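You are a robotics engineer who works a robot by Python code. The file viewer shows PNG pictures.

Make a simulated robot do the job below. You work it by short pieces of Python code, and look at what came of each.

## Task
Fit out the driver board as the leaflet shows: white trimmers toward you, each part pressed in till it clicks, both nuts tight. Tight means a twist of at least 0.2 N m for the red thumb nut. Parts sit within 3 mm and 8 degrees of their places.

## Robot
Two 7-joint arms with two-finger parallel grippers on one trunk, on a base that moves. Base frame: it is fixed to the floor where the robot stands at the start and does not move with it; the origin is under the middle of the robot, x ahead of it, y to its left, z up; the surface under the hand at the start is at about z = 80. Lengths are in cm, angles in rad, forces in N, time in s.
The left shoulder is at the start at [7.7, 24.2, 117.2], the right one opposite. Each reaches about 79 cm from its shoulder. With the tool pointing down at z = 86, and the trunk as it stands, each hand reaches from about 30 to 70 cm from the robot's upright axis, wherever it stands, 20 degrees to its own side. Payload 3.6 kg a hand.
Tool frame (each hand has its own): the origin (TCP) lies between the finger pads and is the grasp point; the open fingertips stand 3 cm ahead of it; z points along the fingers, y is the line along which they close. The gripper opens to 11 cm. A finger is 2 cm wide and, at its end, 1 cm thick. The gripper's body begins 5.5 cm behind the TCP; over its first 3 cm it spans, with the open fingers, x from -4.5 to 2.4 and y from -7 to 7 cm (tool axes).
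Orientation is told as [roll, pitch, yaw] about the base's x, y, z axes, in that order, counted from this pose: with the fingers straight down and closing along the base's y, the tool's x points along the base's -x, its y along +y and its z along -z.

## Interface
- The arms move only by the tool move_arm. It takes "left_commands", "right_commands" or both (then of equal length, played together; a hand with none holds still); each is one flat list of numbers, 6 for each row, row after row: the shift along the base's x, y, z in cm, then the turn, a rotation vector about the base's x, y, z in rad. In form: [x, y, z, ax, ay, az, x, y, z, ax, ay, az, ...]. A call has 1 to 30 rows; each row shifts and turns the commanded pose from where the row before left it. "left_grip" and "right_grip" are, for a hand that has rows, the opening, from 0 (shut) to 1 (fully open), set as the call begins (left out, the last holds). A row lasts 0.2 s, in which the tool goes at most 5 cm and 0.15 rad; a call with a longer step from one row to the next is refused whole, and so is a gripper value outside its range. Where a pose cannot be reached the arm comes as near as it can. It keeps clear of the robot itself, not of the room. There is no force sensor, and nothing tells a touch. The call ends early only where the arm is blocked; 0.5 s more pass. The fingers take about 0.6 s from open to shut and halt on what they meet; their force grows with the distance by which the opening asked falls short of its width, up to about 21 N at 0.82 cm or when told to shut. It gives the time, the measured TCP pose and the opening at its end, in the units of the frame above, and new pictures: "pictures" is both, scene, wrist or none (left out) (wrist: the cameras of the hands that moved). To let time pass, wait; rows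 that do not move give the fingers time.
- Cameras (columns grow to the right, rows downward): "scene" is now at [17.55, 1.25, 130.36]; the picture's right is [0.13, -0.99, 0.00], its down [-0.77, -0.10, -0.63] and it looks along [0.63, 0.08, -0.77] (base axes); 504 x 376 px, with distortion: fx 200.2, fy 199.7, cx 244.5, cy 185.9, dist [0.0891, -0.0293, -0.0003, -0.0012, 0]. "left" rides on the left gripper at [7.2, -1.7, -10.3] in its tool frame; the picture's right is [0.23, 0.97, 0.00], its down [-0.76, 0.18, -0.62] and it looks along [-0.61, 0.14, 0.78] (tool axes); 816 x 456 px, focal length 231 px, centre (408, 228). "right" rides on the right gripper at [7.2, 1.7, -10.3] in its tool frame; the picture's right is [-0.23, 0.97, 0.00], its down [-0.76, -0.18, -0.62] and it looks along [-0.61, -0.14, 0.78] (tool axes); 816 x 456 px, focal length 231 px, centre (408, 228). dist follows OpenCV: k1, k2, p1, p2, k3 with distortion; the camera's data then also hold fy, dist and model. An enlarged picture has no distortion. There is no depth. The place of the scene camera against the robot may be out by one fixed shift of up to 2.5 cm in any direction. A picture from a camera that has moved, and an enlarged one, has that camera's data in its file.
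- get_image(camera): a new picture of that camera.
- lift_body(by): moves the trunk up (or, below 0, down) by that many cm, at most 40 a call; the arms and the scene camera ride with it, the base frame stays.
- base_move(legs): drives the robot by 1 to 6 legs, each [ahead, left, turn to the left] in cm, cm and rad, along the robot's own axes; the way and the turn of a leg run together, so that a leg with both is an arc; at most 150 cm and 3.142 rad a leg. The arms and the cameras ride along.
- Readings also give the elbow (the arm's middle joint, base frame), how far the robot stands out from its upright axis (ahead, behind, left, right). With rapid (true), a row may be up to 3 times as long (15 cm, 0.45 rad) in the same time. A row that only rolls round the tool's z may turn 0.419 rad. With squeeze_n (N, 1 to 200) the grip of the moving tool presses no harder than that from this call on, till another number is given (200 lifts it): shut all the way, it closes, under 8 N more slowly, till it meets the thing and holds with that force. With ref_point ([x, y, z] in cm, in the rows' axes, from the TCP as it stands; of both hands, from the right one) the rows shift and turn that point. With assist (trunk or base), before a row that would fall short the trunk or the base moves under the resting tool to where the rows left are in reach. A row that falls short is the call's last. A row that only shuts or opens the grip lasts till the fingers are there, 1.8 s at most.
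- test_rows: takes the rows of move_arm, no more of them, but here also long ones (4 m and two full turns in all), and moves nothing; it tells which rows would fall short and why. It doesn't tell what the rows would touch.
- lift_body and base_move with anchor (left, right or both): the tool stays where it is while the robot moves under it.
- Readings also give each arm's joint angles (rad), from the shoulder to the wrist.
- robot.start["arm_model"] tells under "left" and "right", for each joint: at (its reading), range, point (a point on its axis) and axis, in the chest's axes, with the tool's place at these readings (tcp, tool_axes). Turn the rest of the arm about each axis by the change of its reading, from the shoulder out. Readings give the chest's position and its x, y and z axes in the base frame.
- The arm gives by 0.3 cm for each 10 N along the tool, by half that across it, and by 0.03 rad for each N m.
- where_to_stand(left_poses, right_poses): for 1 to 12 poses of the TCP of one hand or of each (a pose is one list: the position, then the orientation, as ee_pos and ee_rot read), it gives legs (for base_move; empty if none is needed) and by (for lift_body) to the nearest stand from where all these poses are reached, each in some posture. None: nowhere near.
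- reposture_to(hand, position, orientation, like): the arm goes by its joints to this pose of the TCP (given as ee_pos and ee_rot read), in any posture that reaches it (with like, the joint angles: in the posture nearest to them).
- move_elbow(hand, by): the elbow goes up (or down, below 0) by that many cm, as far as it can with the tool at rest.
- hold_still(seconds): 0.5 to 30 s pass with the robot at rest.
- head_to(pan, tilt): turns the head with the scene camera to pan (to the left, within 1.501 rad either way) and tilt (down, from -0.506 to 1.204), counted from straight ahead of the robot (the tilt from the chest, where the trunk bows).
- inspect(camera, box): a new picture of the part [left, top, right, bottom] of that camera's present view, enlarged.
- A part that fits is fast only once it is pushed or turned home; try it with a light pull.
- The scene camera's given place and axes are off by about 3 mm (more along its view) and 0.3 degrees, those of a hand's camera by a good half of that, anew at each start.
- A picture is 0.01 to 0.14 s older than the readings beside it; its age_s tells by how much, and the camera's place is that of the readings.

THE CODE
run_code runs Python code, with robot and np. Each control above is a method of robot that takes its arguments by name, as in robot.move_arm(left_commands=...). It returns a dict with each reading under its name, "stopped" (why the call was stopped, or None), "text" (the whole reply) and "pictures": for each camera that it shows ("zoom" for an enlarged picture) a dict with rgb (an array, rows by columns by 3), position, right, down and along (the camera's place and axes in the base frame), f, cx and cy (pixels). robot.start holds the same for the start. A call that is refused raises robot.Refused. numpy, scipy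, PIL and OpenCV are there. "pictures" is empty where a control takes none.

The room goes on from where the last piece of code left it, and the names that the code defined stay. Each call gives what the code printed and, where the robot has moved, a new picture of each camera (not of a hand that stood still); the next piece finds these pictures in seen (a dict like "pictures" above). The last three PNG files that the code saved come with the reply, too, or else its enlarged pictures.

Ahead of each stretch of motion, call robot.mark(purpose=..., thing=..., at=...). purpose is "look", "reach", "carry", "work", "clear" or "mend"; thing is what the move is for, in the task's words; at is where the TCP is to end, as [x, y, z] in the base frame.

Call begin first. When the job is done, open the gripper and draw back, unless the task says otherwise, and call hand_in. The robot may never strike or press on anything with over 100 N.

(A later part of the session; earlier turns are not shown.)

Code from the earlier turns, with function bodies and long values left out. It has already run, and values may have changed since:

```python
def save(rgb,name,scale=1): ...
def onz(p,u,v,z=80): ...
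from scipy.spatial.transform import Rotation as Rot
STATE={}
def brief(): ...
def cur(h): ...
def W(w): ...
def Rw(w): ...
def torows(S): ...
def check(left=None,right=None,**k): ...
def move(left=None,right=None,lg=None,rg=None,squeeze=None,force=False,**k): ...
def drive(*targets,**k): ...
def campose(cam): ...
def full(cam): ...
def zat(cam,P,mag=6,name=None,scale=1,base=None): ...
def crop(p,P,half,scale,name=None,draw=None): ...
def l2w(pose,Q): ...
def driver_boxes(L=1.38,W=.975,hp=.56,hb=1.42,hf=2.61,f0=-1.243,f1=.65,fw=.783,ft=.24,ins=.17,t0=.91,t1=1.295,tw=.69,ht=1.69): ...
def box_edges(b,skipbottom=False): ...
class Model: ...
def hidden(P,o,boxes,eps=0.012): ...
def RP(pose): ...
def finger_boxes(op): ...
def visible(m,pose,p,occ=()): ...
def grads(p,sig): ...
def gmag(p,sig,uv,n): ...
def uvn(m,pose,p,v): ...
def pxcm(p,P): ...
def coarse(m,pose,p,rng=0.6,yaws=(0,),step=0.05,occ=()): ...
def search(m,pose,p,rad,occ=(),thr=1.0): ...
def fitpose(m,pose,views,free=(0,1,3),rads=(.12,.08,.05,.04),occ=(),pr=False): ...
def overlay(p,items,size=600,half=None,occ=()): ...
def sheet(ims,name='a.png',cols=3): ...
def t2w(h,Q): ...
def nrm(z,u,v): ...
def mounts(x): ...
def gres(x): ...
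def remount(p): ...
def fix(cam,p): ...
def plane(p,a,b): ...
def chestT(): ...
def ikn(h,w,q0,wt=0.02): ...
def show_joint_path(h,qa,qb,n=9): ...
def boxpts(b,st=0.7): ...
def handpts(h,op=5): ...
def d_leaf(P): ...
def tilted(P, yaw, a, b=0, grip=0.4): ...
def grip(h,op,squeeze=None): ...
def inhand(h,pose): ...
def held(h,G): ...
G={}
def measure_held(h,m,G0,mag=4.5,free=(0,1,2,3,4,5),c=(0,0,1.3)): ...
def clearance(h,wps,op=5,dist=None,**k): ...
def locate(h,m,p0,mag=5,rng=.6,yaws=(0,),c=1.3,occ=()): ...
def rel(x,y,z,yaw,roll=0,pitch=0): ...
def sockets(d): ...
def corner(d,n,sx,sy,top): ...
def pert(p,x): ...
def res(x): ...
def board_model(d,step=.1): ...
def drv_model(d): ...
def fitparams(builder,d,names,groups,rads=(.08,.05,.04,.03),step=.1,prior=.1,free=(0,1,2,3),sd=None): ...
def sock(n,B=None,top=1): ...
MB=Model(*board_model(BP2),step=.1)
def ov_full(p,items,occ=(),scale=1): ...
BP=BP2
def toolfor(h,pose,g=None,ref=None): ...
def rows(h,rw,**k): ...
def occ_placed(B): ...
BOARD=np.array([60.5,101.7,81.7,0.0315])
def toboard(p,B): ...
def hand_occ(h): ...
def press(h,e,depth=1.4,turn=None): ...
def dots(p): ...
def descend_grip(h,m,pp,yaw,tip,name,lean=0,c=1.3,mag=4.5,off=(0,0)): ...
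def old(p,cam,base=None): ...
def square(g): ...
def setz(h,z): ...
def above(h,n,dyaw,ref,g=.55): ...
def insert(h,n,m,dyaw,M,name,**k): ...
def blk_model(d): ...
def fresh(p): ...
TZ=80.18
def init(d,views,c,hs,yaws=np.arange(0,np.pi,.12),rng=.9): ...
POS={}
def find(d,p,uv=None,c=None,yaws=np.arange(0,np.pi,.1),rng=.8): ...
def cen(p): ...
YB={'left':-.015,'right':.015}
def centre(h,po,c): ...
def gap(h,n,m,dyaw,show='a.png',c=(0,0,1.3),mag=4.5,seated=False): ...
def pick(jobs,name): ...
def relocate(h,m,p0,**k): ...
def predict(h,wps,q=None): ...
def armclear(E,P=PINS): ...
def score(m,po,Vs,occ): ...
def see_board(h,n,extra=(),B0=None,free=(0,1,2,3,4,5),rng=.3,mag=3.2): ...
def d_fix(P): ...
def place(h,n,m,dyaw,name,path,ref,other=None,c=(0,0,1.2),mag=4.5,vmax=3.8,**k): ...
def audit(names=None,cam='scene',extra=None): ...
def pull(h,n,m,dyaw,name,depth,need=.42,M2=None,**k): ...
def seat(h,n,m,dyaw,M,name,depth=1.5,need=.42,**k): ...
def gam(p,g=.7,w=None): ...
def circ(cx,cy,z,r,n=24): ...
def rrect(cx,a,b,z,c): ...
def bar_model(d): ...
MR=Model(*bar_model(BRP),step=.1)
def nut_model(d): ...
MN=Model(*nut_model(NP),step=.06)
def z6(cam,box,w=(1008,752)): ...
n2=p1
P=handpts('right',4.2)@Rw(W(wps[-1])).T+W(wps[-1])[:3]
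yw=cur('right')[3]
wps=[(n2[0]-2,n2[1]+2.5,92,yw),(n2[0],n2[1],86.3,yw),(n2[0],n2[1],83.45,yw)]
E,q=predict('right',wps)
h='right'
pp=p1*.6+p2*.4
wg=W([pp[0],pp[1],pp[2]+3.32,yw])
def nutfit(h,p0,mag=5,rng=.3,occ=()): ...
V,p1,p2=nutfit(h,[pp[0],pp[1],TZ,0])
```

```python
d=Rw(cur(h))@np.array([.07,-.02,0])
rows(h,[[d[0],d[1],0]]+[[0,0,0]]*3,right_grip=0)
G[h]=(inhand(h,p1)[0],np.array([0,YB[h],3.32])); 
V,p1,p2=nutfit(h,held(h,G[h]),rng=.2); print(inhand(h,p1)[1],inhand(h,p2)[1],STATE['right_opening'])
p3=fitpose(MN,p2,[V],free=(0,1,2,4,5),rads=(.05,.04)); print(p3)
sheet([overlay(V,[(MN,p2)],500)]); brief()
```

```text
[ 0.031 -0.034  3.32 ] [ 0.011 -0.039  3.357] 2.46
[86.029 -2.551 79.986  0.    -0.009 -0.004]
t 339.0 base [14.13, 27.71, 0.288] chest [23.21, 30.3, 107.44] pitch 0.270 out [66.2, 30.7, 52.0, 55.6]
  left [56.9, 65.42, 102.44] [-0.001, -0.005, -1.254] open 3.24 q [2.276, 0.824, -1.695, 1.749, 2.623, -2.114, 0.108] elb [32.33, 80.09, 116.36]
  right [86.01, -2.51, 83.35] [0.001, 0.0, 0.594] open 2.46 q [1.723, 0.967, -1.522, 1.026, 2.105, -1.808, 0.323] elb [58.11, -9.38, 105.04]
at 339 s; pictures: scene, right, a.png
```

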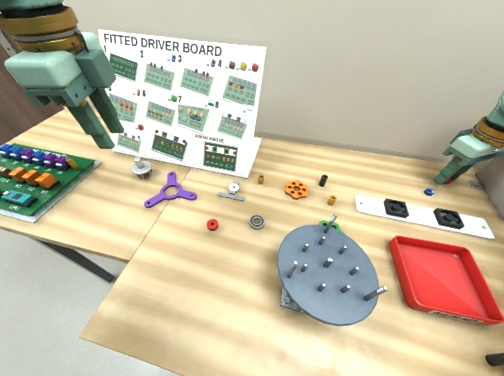

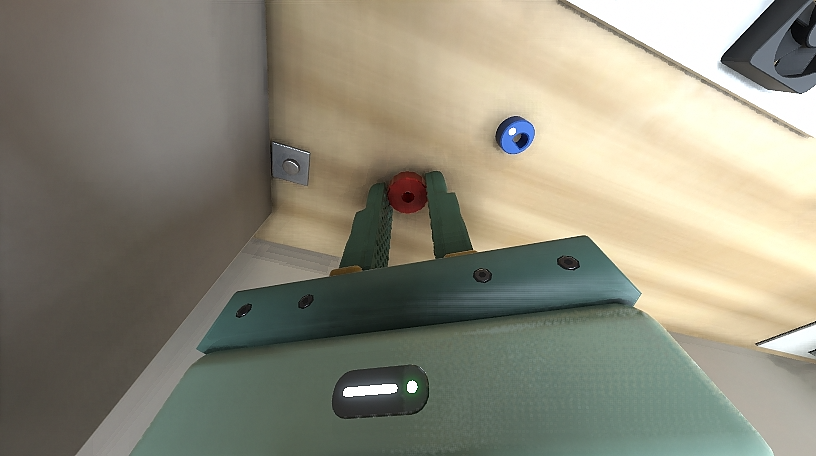

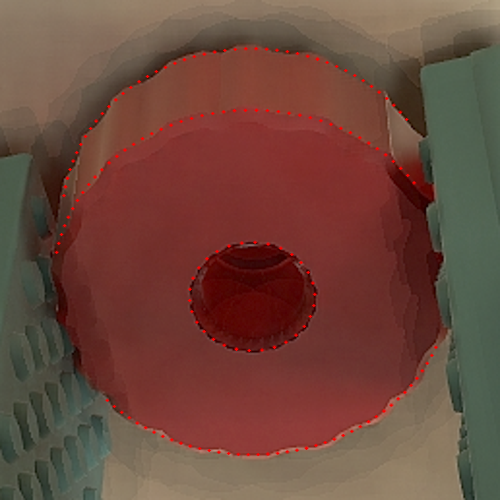

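```python
G['right']=(G['right'][0],np.array([.02,-.035,3.34]))
c=cur('right'); wr=rel(50,-14,103.5,1.6); print(wr)
wps=[(c[0],c[1],87.5,c[3]),(c[0]-3.5,c[1]+5,97,c[3]+.25),wr]
E,q=predict('right',wps); print(armclear(E),E[-1],E[:,1,1].min())
robot.mark(purpose='carry',thing='red thumb nut',at=wr[:3].tolist())
move(right=wps,vmax=4)
robot.mark(purpose='reach',thing='fan bar',at=[72.6,5.5,83.3])
r=drive((14,22,-.3)); brief()
b=POS['bar']; ywl=b[3]-np.pi
wps=[(b[0],b[1]+3,93,ywl),(b[0],b[1],87,ywl),(b[0],b[1],83.25,ywl)]
E,q=predict('left',wps); print(armclear(E),E[-1],q); check(left=wps)
Fs=full('scene'); print([onz(Fs,*p,TZ+2).round(1) for p in[(228,204),(272,190)]]); save(Fs['rgb'],'a.png',2)
```

```text
[ 66.047  28.488 103.5     1.888   0.      0.   ]
23.475866670279974 [[ 31.97    7.665 106.931]
 [ 61.429   0.87  115.2  ]
 [ 66.052  28.496 122.507]] -10.515642608057053
check 13 rows: every row is in reach
t 344.3 base [13.86, 21.58, -0.285] chest [23.2, 19.02, 107.37] pitch 0.271 out [57.7, 32.0, 52.0, 45.7]
  left [70.57, 29.97, 102.41] [0.001, -0.002, -1.832] open 3.24 q [2.279, 0.824, -1.695, 1.749, 2.628, -2.117, 0.112] elb [58.19, 55.47, 116.16]
  right [58.04, -6.06, 103.51] [-0.003, 0.0, 1.308] open 2.46 q [2.157, 0.593, -1.475, 1.756, 2.679, -2.234, 0.414] elb [38.86, -27.1, 115.64]
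13.17336241546633 [[ 31.822  41.646 106.886]
 [ 61.593  31.849 106.917]
 [ 72.579   5.467 102.252]] [ 1.862  0.06  -1.784  1.064  2.199 -1.672  0.247]
check 9 rows: every row is in reach
[array([63.4, 12.9, 82.2]), array([64.5,  1.5, 82.2])]
at 344 s; pictures: scene, right, left, a.png
```

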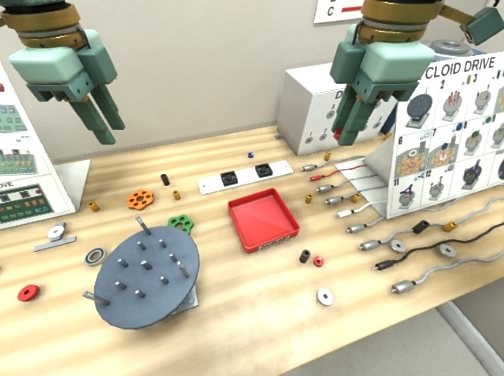

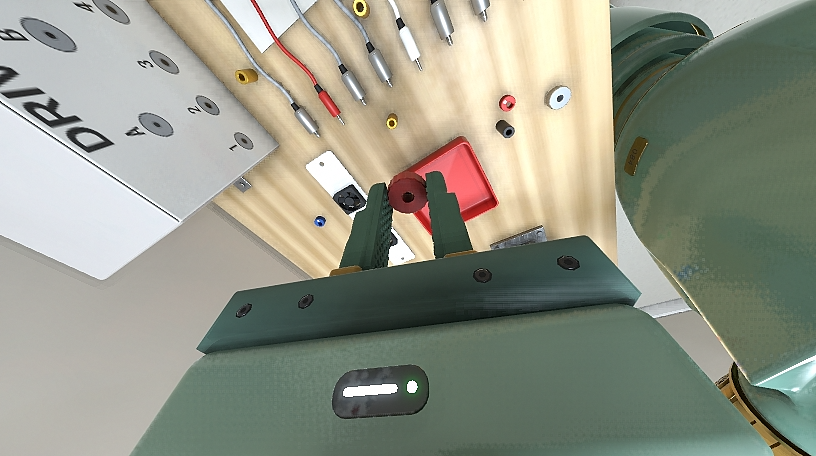

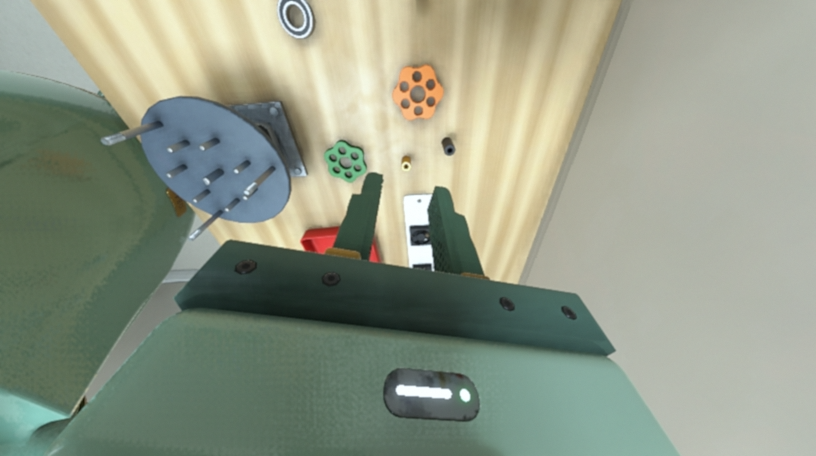

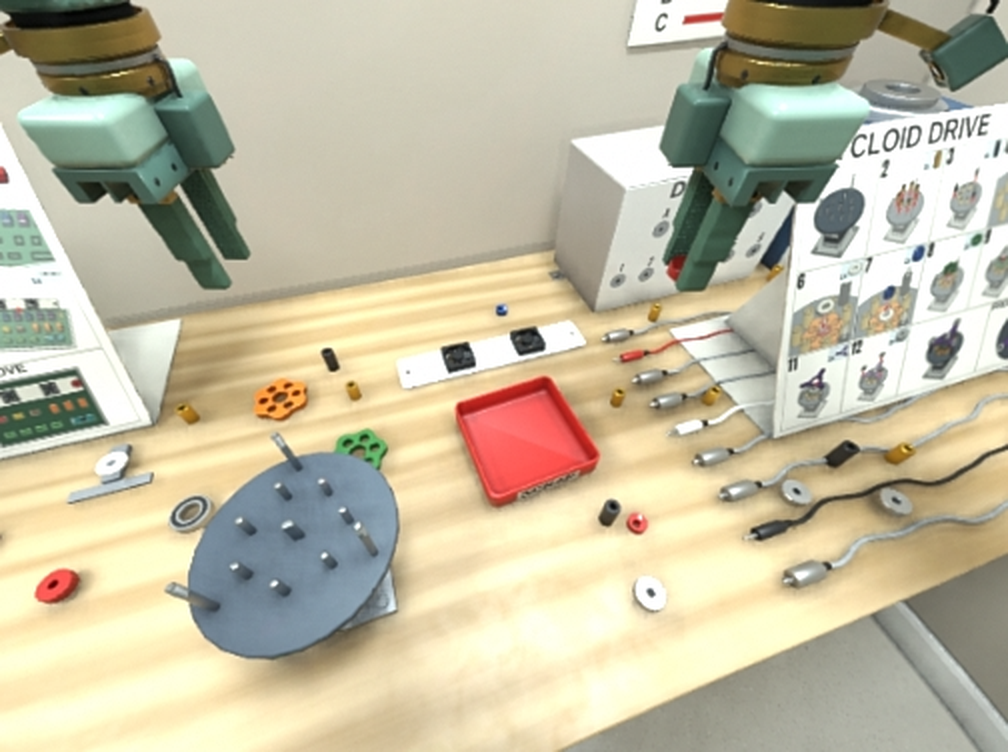

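```python
h='left'
move(left=[(b[0]-.3,b[1]+3,93,ywl),(b[0],b[1],85.6,ywl)],lg=7.0,vmax=3.8); brief()
def barviews(h,po,mags=(2.6,)):
    F=full(h); R,t=RP(po); s=np.sign((R.T@(F['position']-t))[0])
    return [zat(h,R@[s*5.5,0,1]+t,2.2,base=F),zat(h,R@[0,0,.3]+t,2.6,base=F),zat(h,R@[-s*4.5,0,1.2]+t,4,base=F)]
def barfit(h,po,rng=.4,occ=()):
    Vs=barviews(h,po); p0=coarse(MR,po,Vs[0],rng,occ=occ) if rng else W(po)
    p1=fitpose(MR,p0,Vs,free=(0,1,3),rads=(.15,.1,.07,.05),occ=occ); p2=fitpose(MR,p1,Vs,free=(0,1,2,3),rads=(.1,.07,.05),occ=occ); p3=fitpose(MR,p2,Vs,free=(0,1,2,3,4,5),rads=(.07,.05,.04),occ=occ,pr=True)
    return Vs,p1,p2,p3
Vs,p1,p2,p3=barfit(h,b); print(p1,p2); sheet([ov_full(v,[(MR,p3)]) for v in Vs],cols=2)
```

```text
check 10 rows: every row is in reach
t 346.8 base [13.86, 21.59, -0.285] chest [23.21, 19.06, 107.37] pitch 0.271 out [67.1, 32.0, 30.6, 45.7]
  left [72.8, 5.46, 85.47] [-0.001, -0.004, -1.535] open 7.01 q [1.892, 0.07, -1.747, 1.073, 2.231, -1.73, 0.272] elb [61.5, 31.9, 107.96]
  right [58.14, -5.88, 103.63] [-0.003, 0.002, 1.308] open 2.46 q [2.157, 0.593, -1.475, 1.756, 2.679, -2.234, 0.414] elb [38.89, -26.54, 115.45]
  fit [72.619, 5.473, 80.046, 1.603, 0.002, -0.003] n 1493 med px 0.25
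[72.605  5.526 80.18   1.603  0.     0.   ] [72.621  5.468 80.037  1.603  0.     0.   ]
at 347 s; pictures: scene, left, a.png
```

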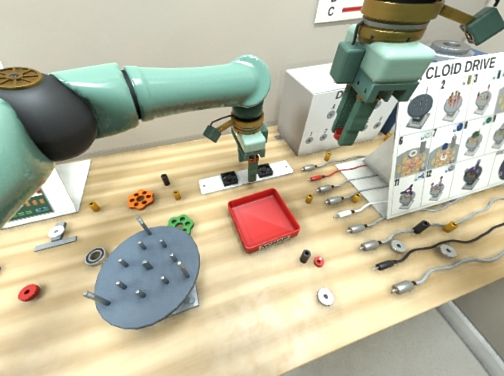

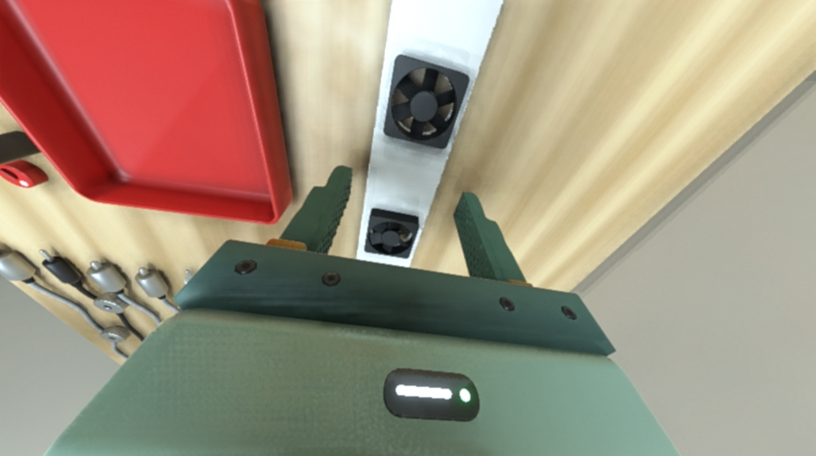

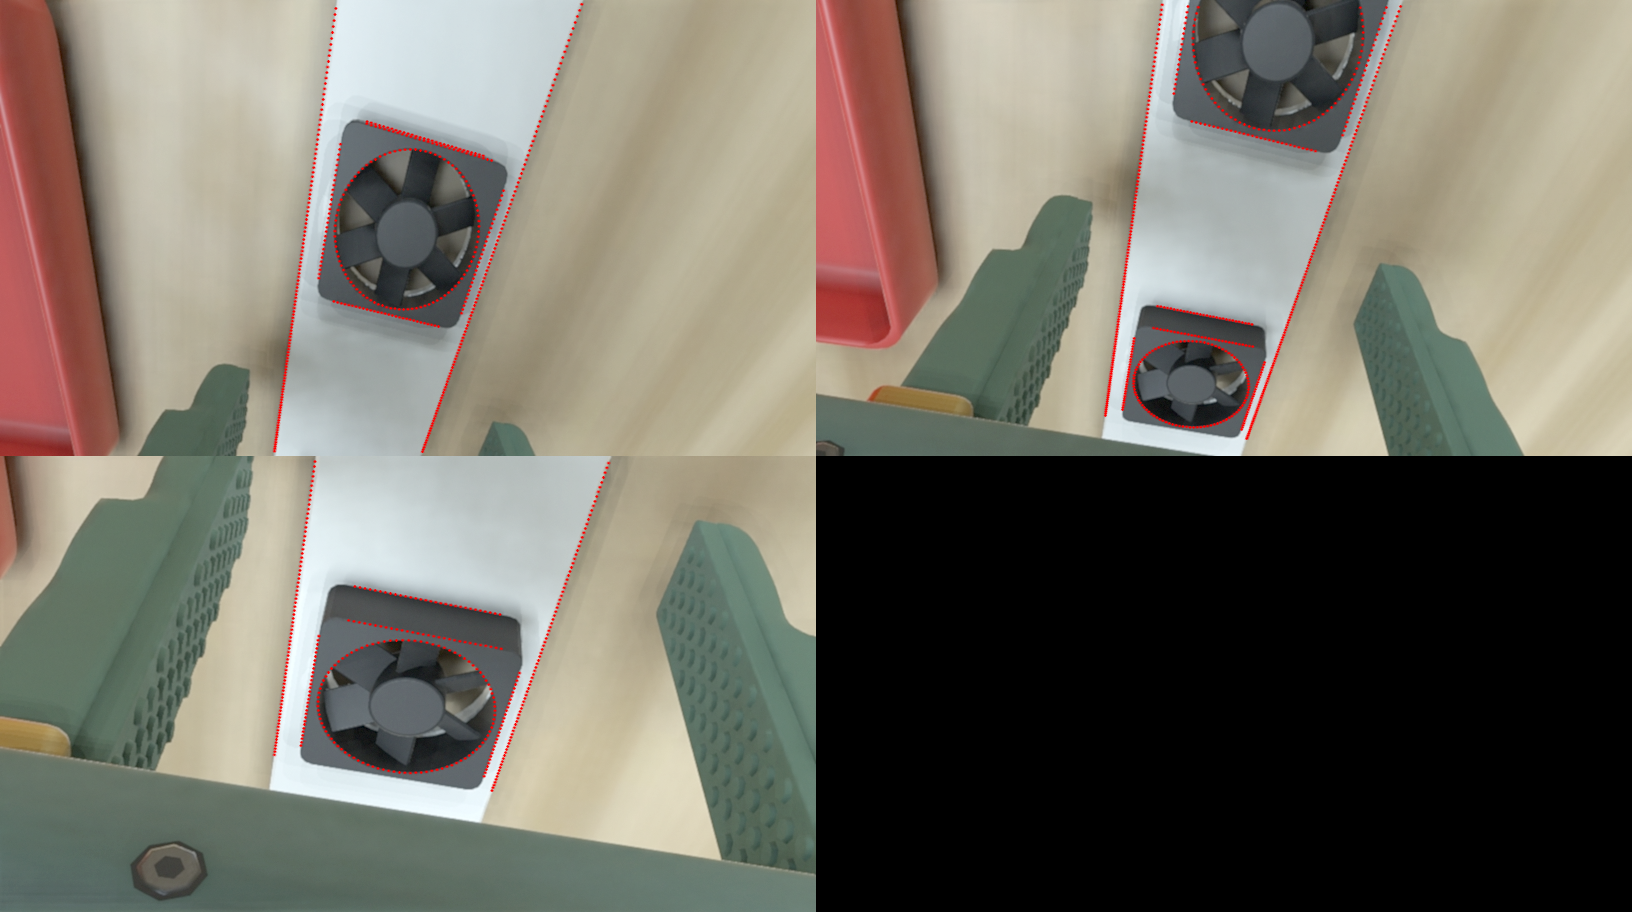

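```python
wg=W([p3[0],p3[1],p3[2]+3.11,p3[3]-np.pi,0,0])
robot.mark(purpose='reach',thing='fan bar',at=wg[:3].tolist())
move(left=[wg],vmax=1.3)
Vs,p1,p2,p3=barfit(h,p3,.3); print(inhand(h,p3),cur(h))
Fs=full('scene'); Vz=zat('scene',p3[:3]+[0,0,.5],6,base=Fs); Vr=zat('right',p3[:3],6)
sheet([ov_full(Vs[1],[(MR,p3)]),gam(Vr),gam(Vz,.7,(816,608))[76:532],gam(zat('left',p3[:3],4))],cols=2)
```

```text
check 2 rows: every row is in reach
  fit [72.545, 5.535, 80.087, 1.603, 0.002, -0.001] n 1146 med px 0.26
(array([[ 1.   , -0.005,  0.002],
       [-0.005, -1.   ,  0.002],
       [ 0.002, -0.002, -1.   ]]), array([0.004, 0.046, 3.223])) [72.5    5.52  83.31  -1.543  0.     0.003]
at 348 s; pictures: scene, left, a.png
```

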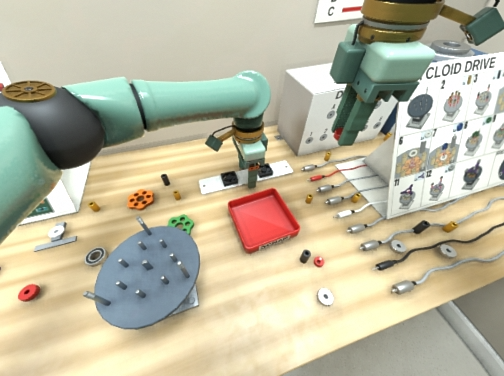

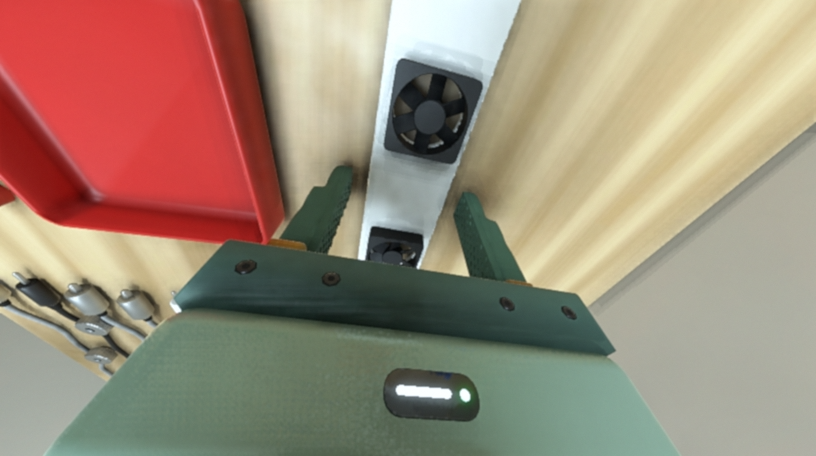

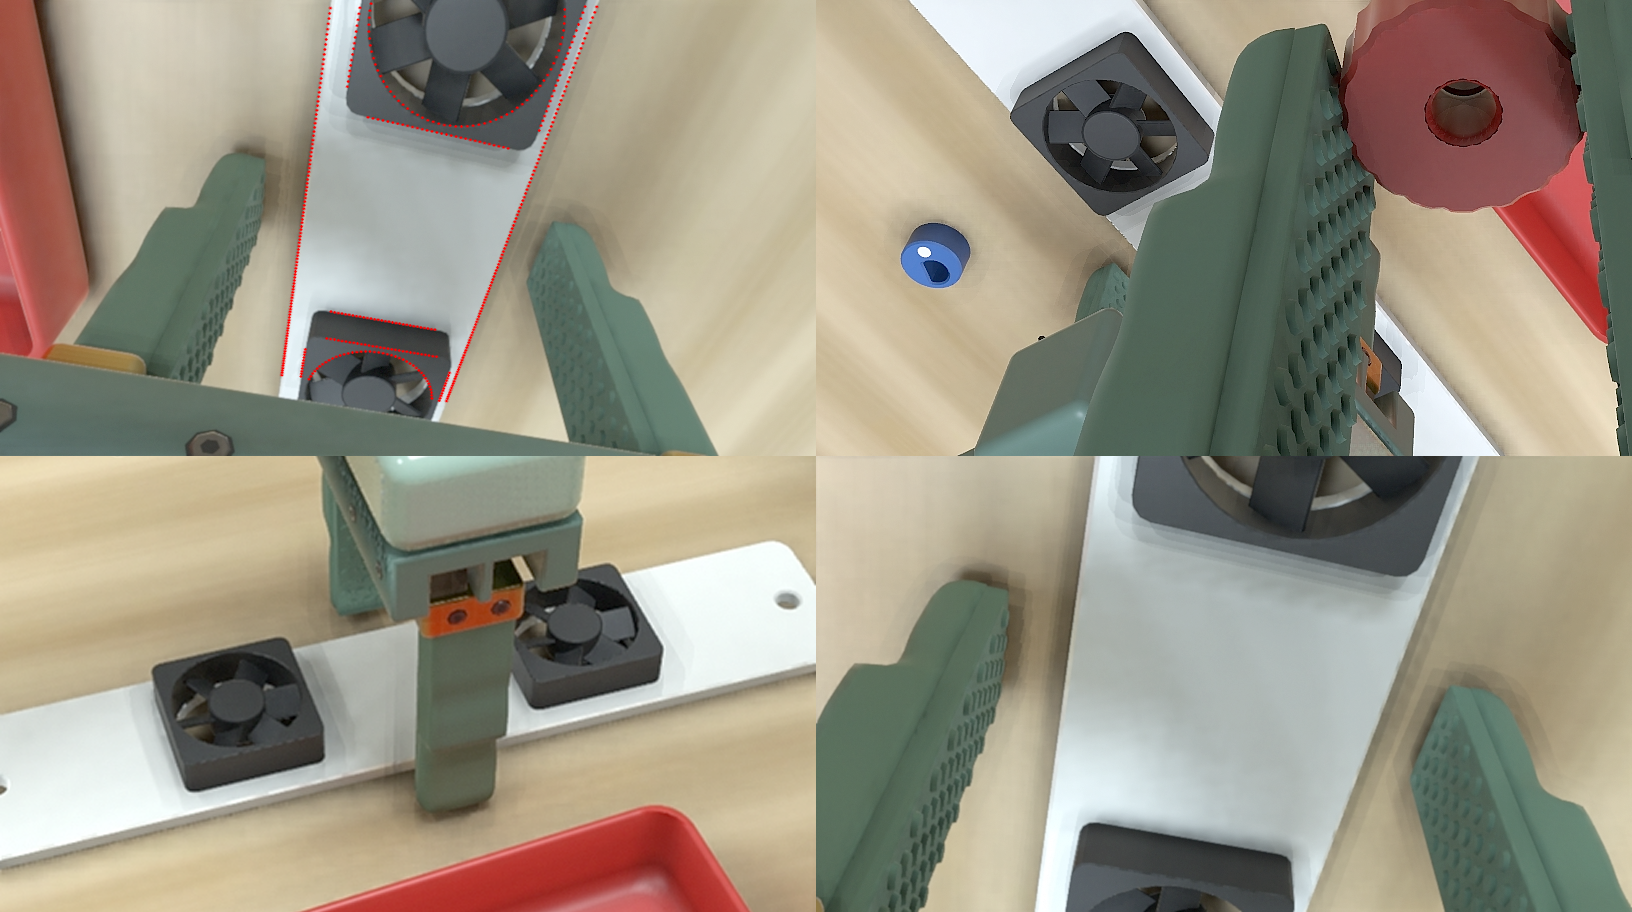

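```python
d=Rw(cur(h))@np.array([0,.05,0])
rows(h,[[d[0],d[1],-.13,0,0,.004]]+[[0,0,0]]*3,left_grip=0)
Vs,p1,p2,p3=barfit(h,p3,.2); g=inhand(h,p3); print(g,cur(h),STATE['left_opening']); G[h]=g
Fs=full('scene'); Vz=zat('scene',p3[:3]+[0,0,.5],6,base=Fs)
sheet([ov_full(Vs[1],[(MR,p3)]),gam(Vz,.7,(816,608))[76:532]],cols=2)
```

```text
fit [72.488, 5.466, 80.114, 1.602, 0.004, -0.004] n 1020 med px 0.25
(array([[ 1.   ,  0.003,  0.001],
       [ 0.003, -1.   ,  0.002],
       [ 0.001, -0.002, -1.   ]]), array([ 0.031, -0.005,  3.126])) [72.5    5.42  83.24  -1.536 -0.002  0.005] 5.09
at 348 s; pictures: scene, left, a.png
```

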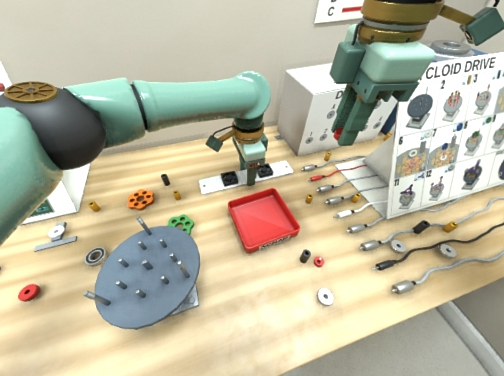

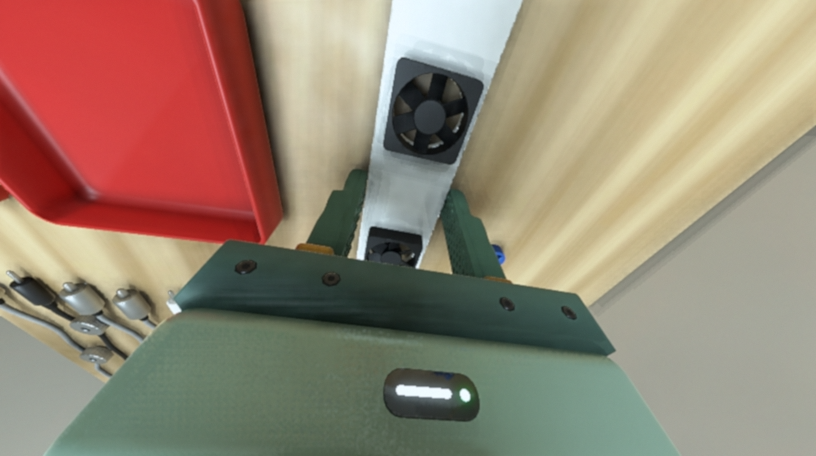

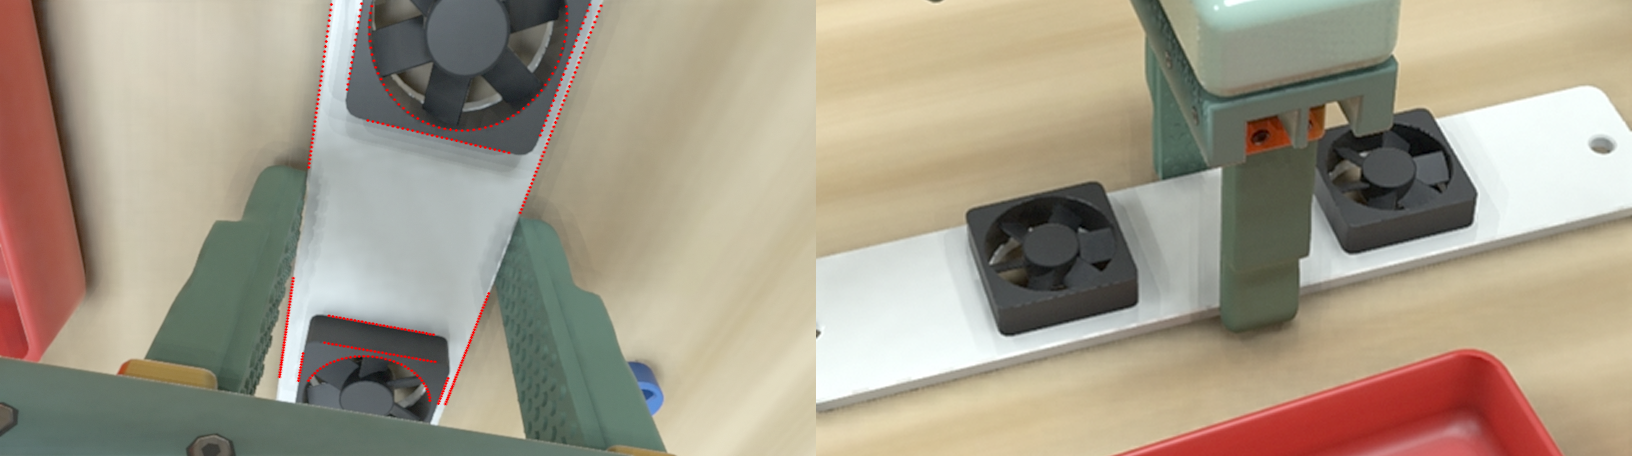

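```python
robot.mark(purpose='carry',thing='fan bar',at=[69.5,26,102.5])
rows(h,[[0,0,.3],[0,0,.6],[0,0,.9]])
Vs,p1,p2,p3=barfit(h,held(h,G[h]),.2); g=inhand(h,p3); print(g,cur(h),STATE['left_opening'])
Fs=full('scene'); Vz=zat('scene',p3[:3]+[0,0,.5],4,base=Fs)
sheet([ov_full(Vs[1],[(MR,p3)]),gam(Vz,.7,(816,608))[76:532]],cols=2)
```

```text
fit [72.428, 5.375, 81.734, 1.602, 0.003, -0.004] n 1012 med px 0.25
(array([[ 1.   ,  0.004,  0.001],
       [ 0.004, -1.   ,  0.001],
       [ 0.001, -0.001, -1.   ]]), array([ 0.029, -0.004,  3.127])) [72.44   5.33  84.86  -1.536 -0.002  0.005] 5.09
at 350 s; pictures: scene, left, a.png
```

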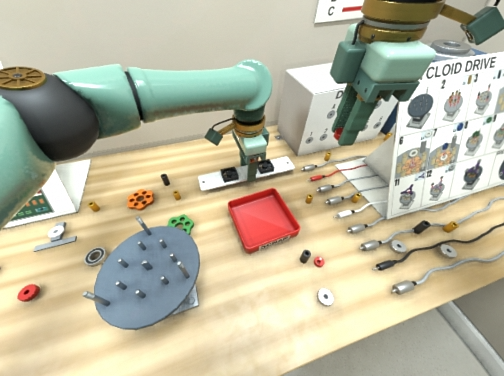

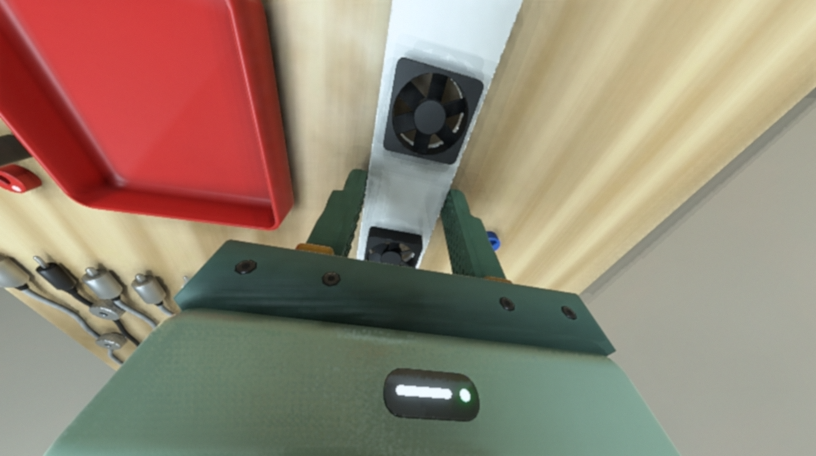

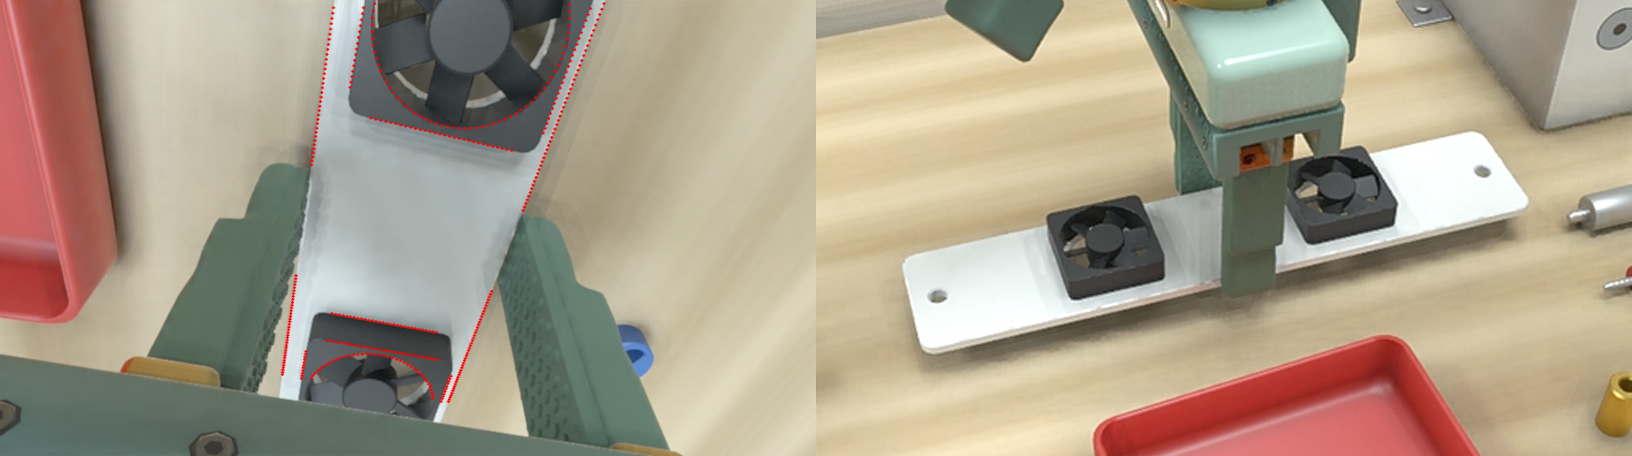

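```python
G['left']=g; c=cur('left'); wl=rel(52,14,102.5,-1.54); print(wl)
wps=[(c[0],c[1]+.3,89,c[3]),(c[0]-1.5,c[1]+6,98,c[3]-.08),wl]
E,q=predict('left',wps); print(armclear(E),E[-1])
robot.mark(purpose='carry',thing='fan bar',at=wl[:3].tolist())
move(left=wps,vmax=3.2)
Vs,p1,p2,p3=barfit('left',held('left',G['left']),.2); print(inhand('left',p3)); brief()
```

```text
[ 67.709  20.405 102.5    -1.825   0.      0.   ]
13.59720448247963 [[ 31.844  41.683 106.828]
 [ 60.322  48.214 118.172]
 [ 67.711  20.414 121.498]]
check 9 rows: every row is in reach
  fit [67.721, 20.51, 99.171, 1.313, 0.008, 0.015] n 1013 med px 0.49
(array([[ 1.   ,  0.004,  0.007],
       [ 0.004, -1.   ,  0.005],
       [ 0.007, -0.005, -1.   ]]), array([ 0.011, -0.006,  3.149]))
t 351.9 base [13.86, 21.59, -0.285] chest [23.24, 19.05, 107.32] pitch 0.272 out [57.7, 32.0, 45.4, 45.7]
  left [67.74, 20.52, 102.32] [-0.003, -0.008, -1.825] open 5.09 q [2.253, 0.579, -1.656, 1.696, 2.618, -2.044, 0.267] elb [60.43, 48.51, 117.55]
  right [58.14, -5.89, 103.61] [-0.003, 0.002, 1.308] open 2.46 q [2.159, 0.593, -1.475, 1.756, 2.679, -2.234, 0.414] elb [38.74, -26.54, 115.7]
at 352 s; pictures: scene, left, 1350_zoom.png, 1351_zoom.png, 1352_zoom.png
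```

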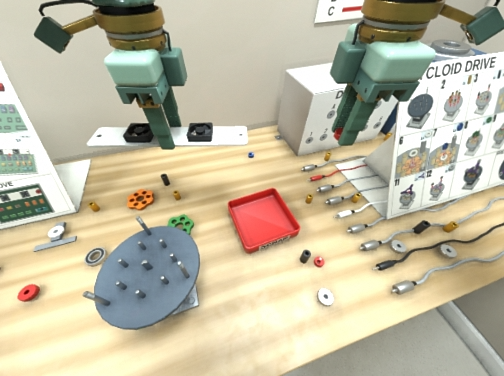

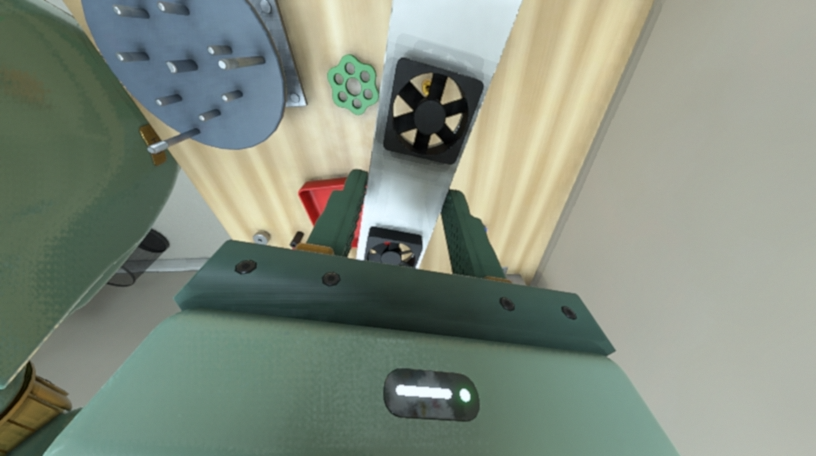

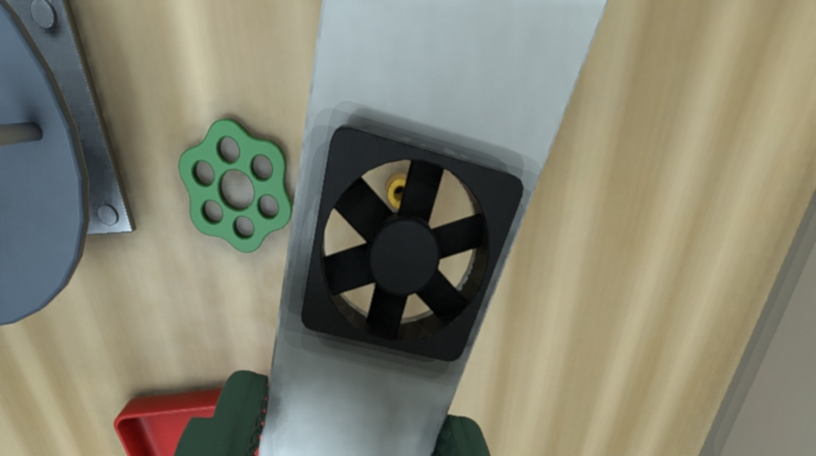

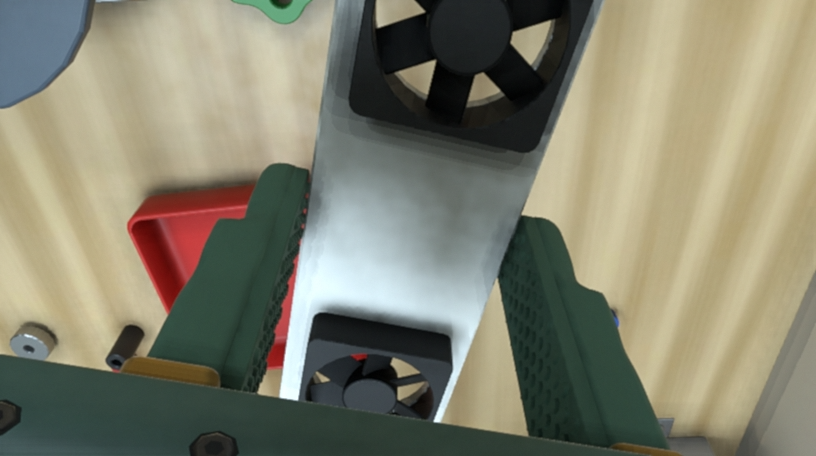

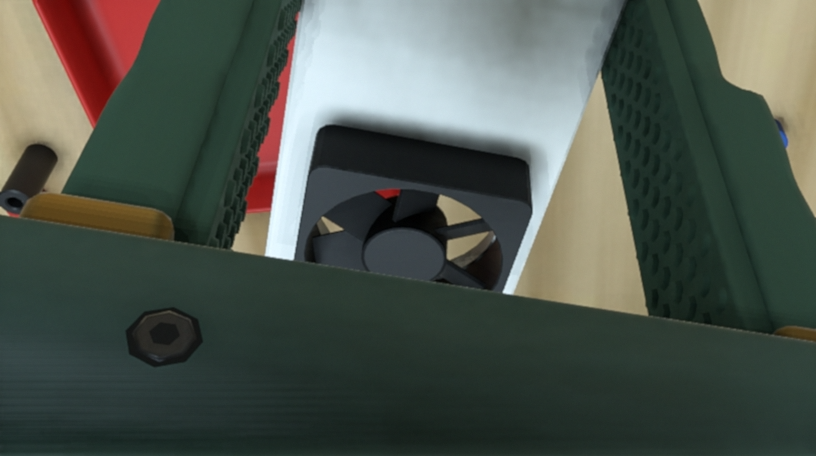

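```python
robot.mark(purpose='carry',thing='fan bar to the board',at=[60.5,101.7,90.5])
r=drive((8,34,0),(10,99,0)); brief()
Vs,p1,p2,p3=barfit('left',held('left',G['left']),.2); print(inhand('left',p3))
Bs,Vb_,_=see_board('scene','F3',[hand_occ('left'),hand_occ('right'),(MR.boxes,p3)],rng=.6,mag=5)
Fs=full('scene'); ims=[]
def stud(s,B=None,z=None): 
    B=W(BOARD if B is None else B); return RP(B)[0]@[0,s*BP['py'],BP['sh'] if z is None else z]+B[:3]
SV={}
for s in(1,-1):
    V=zat('scene',stud(s,Bs,4),6,base=Fs); SV[s]=V; ims.append(overlay(V,[(Model([(-.01,.01,-.01,.01,0,.01)],circ(0,0,BP['sh'],.19)+circ(0,0,BP['ph'],.55),step=.05),np.r_[stud(s,Bs,0),0,0,0])],600,half=50))
sheet(ims)
```

```text
t 356.6 base [10.36, 98.36, -0.006] chest [20.22, 98.37, 107.33] pitch 0.271 out [57.6, 30.7, 45.4, 45.6]
  left [62.5, 112.21, 102.32] [0.001, -0.003, -1.545] open 5.09 q [2.255, 0.579, -1.658, 1.698, 2.618, -2.044, 0.269] elb [47.94, 136.78, 117.69]
  right [60.55, 83.9, 103.64] [-0.003, 0.003, 1.586] open 2.46 q [2.159, 0.592, -1.475, 1.756, 2.679, -2.234, 0.414] elb [47.67, 58.85, 115.59]
  fit [62.496, 112.228, 99.197, 1.593, 0.004, 0.004] n 1021 med px 0.48
(array([[ 1.   ,  0.004,  0.001],
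       [ 0.004, -1.   ,  0.005],
       [ 0.001, -0.005, -1.   ]]), array([ 0.028, -0.007,  3.123]))
  board [ 60.237 101.765  81.571   0.028   0.002   0.001] score 3.97
at 357 s; pictures: scene, right, left, a.png
```

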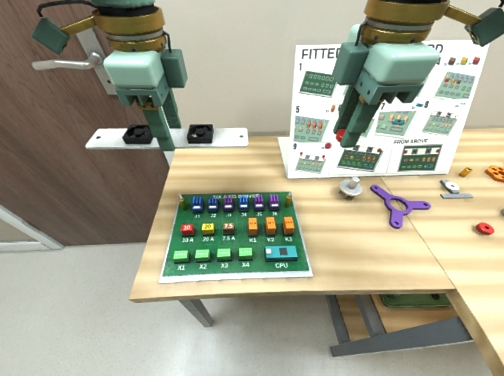

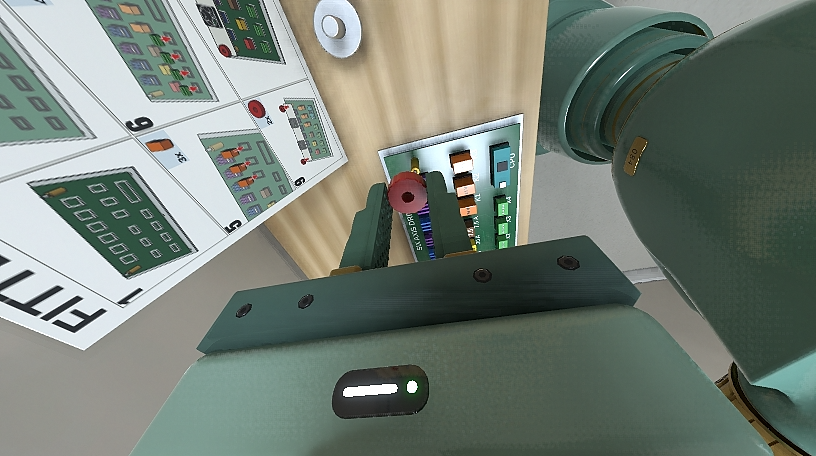

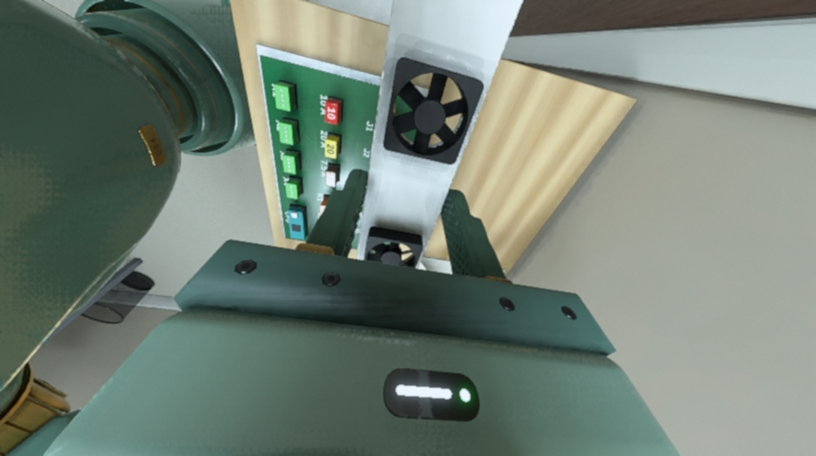

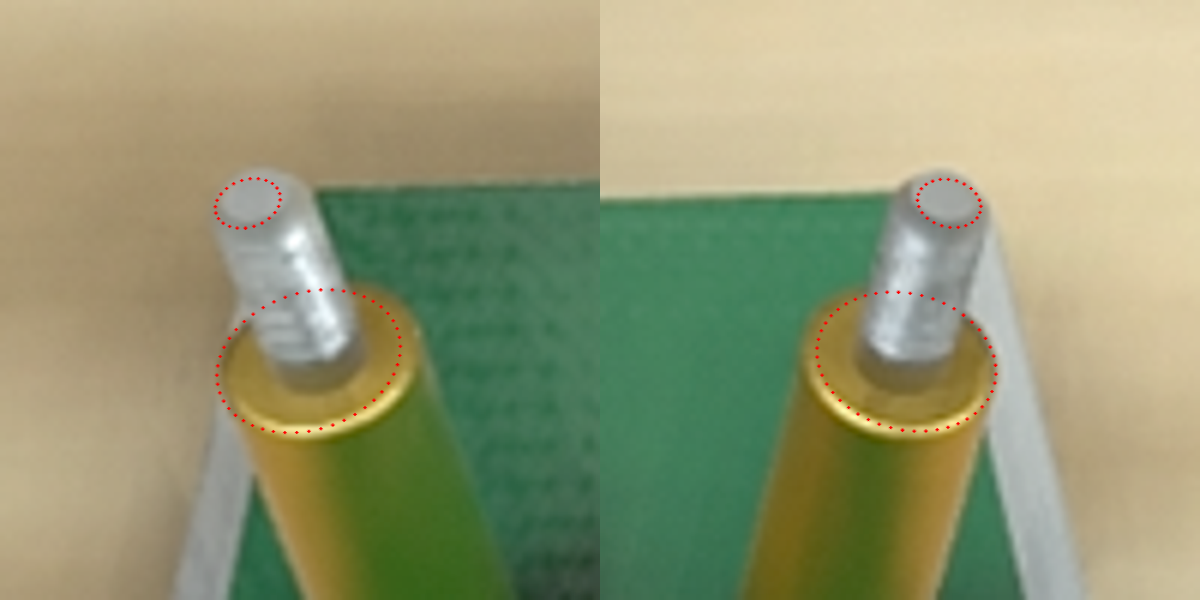

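```python
h='left'; G[h]=inhand(h,p3)
G[h]=(Rot.from_matrix(np.array([[1,.004,.001],[.004,-1,.002],[.001,-.002,-1]])).as_matrix(),np.array([.028,-.005,3.125]))
Bw=W(BOARD); wh=toolfor(h,[Bw[0]-.05,Bw[1]-.03,Bw[2]+BP['sh']+.65,Bw[3]+np.pi/2],ref=-1.54); print(wh)
robot.mark(purpose='carry',thing='fan bar onto the studs',at=(wh[:3]-[0,0,2.2]).tolist())
move(left=[wh+[.4,1.5,4,0,0,0],wh],vmax=3.0); brief()
def bargap(show=True):
    h='left'; Vs,p1,p2,pb=barfit(h,held(h,G[h]),.15)
    B,Vb,occ=see_board(h,'F2',[(MR.boxes,pb)])
    out={}
    R,t=RP(pb); Rb,tb=RP(B)
    print(' left cam: holes in board frame',[(Rb.T@(R@[s*11.885,0,0]+t-tb)-[0,s*BP['py'],BP['sh']]).round(3) for s in(1,-1)],'in tool',inhand(h,pb)[1])
    oc=[hand_occ('left'),hand_occ('right')]
    Fs=full('scene'); Vz=[zat('scene',pb[:3]+R@[s*8.5,0,.5],6,base=Fs) for s in(1,-1)]
    Bs,Vq,_=see_board('scene','F3',oc+[(MR.boxes,pb)],rng=.6,mag=5)
    Rs,ts=RP(Bs); T=Rs@Rb.T; e=Rot.from_matrix(T@R).as_euler('xyz'); q0=W([*(T@(t-tb)+ts),e[2],e[0],e[1]])
    q1=fitpose(MR,q0,Vz,free=(0,1,3),rads=(.2,.12,.08,.05),occ=oc); q2=fitpose(MR,q1,Vz,free=(0,1,2,3,5),rads=(.08,.05,.04),occ=oc,pr=True)
    for nm,q in(('z fixed',q1),('z free',q2)):
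        R2,t2=RP(q); print(' scene',nm,[(Rs.T@(R2@[s*11.885,0,0]+t2-ts)-[0,s*BP['py'],BP['sh']]).round(3) for s in(1,-1)])
    if show: sheet([ov_full(v,[(MR,q1)],oc,1.6) for v in Vz],cols=2); save(ov_full(Vb[0],[(MR,pb),(MB,B)],occ_placed(B)),'b.png')
    return pb,B,q1,Bs
pb,B,q1,Bs=bargap()
```

```text
[ 60.45  101.639  90.534  -1.535   0.002   0.001]
check 7 rows: every row is in reach
t 358.4 base [10.36, 98.32, -0.006] chest [20.1, 98.1, 107.25] pitch 0.271 out [55.8, 30.7, 37.1, 45.7]
  left [60.59, 101.43, 90.57] [-0.001, 0.0, -1.535] open 5.09 q [2.021, 0.319, -1.698, 1.714, 2.286, -1.782, 0.401] elb [52.31, 129.07, 111.88]
  right [60.52, 83.86, 103.51] [-0.003, 0.003, 1.586] open 2.46 q [2.159, 0.593, -1.475, 1.756, 2.679, -2.234, 0.414] elb [47.67, 58.85, 115.59]
  fit [60.573, 101.447, 87.432, 1.603, 0.012, 0.003] n 1021 med px 0.37
  board [ 60.635 101.734  81.765   0.035  -0.001  -0.007] score 3.29
 left cam: holes in board frame [array([-0.003, -0.291,  0.583]), array([-0.062, -0.29 ,  0.634])] in tool [ 0.018 -0.013  3.138]
  board [ 60.236 101.761  81.603   0.027  -0.     -0.002] score 3.67
  fit [60.326, 101.536, 87.246, 1.598, 0.016, 0.003] n 949 med px 0.49
 scene z fixed [array([ 0.063, -0.231,  0.583]), array([ 0.095, -0.23 ,  0.634])]
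 scene z free [array([ 0.089, -0.229,  0.551]), array([ 0.108, -0.228,  0.617])]
at 358 s; pictures: scene, left, a.png, b.png
```

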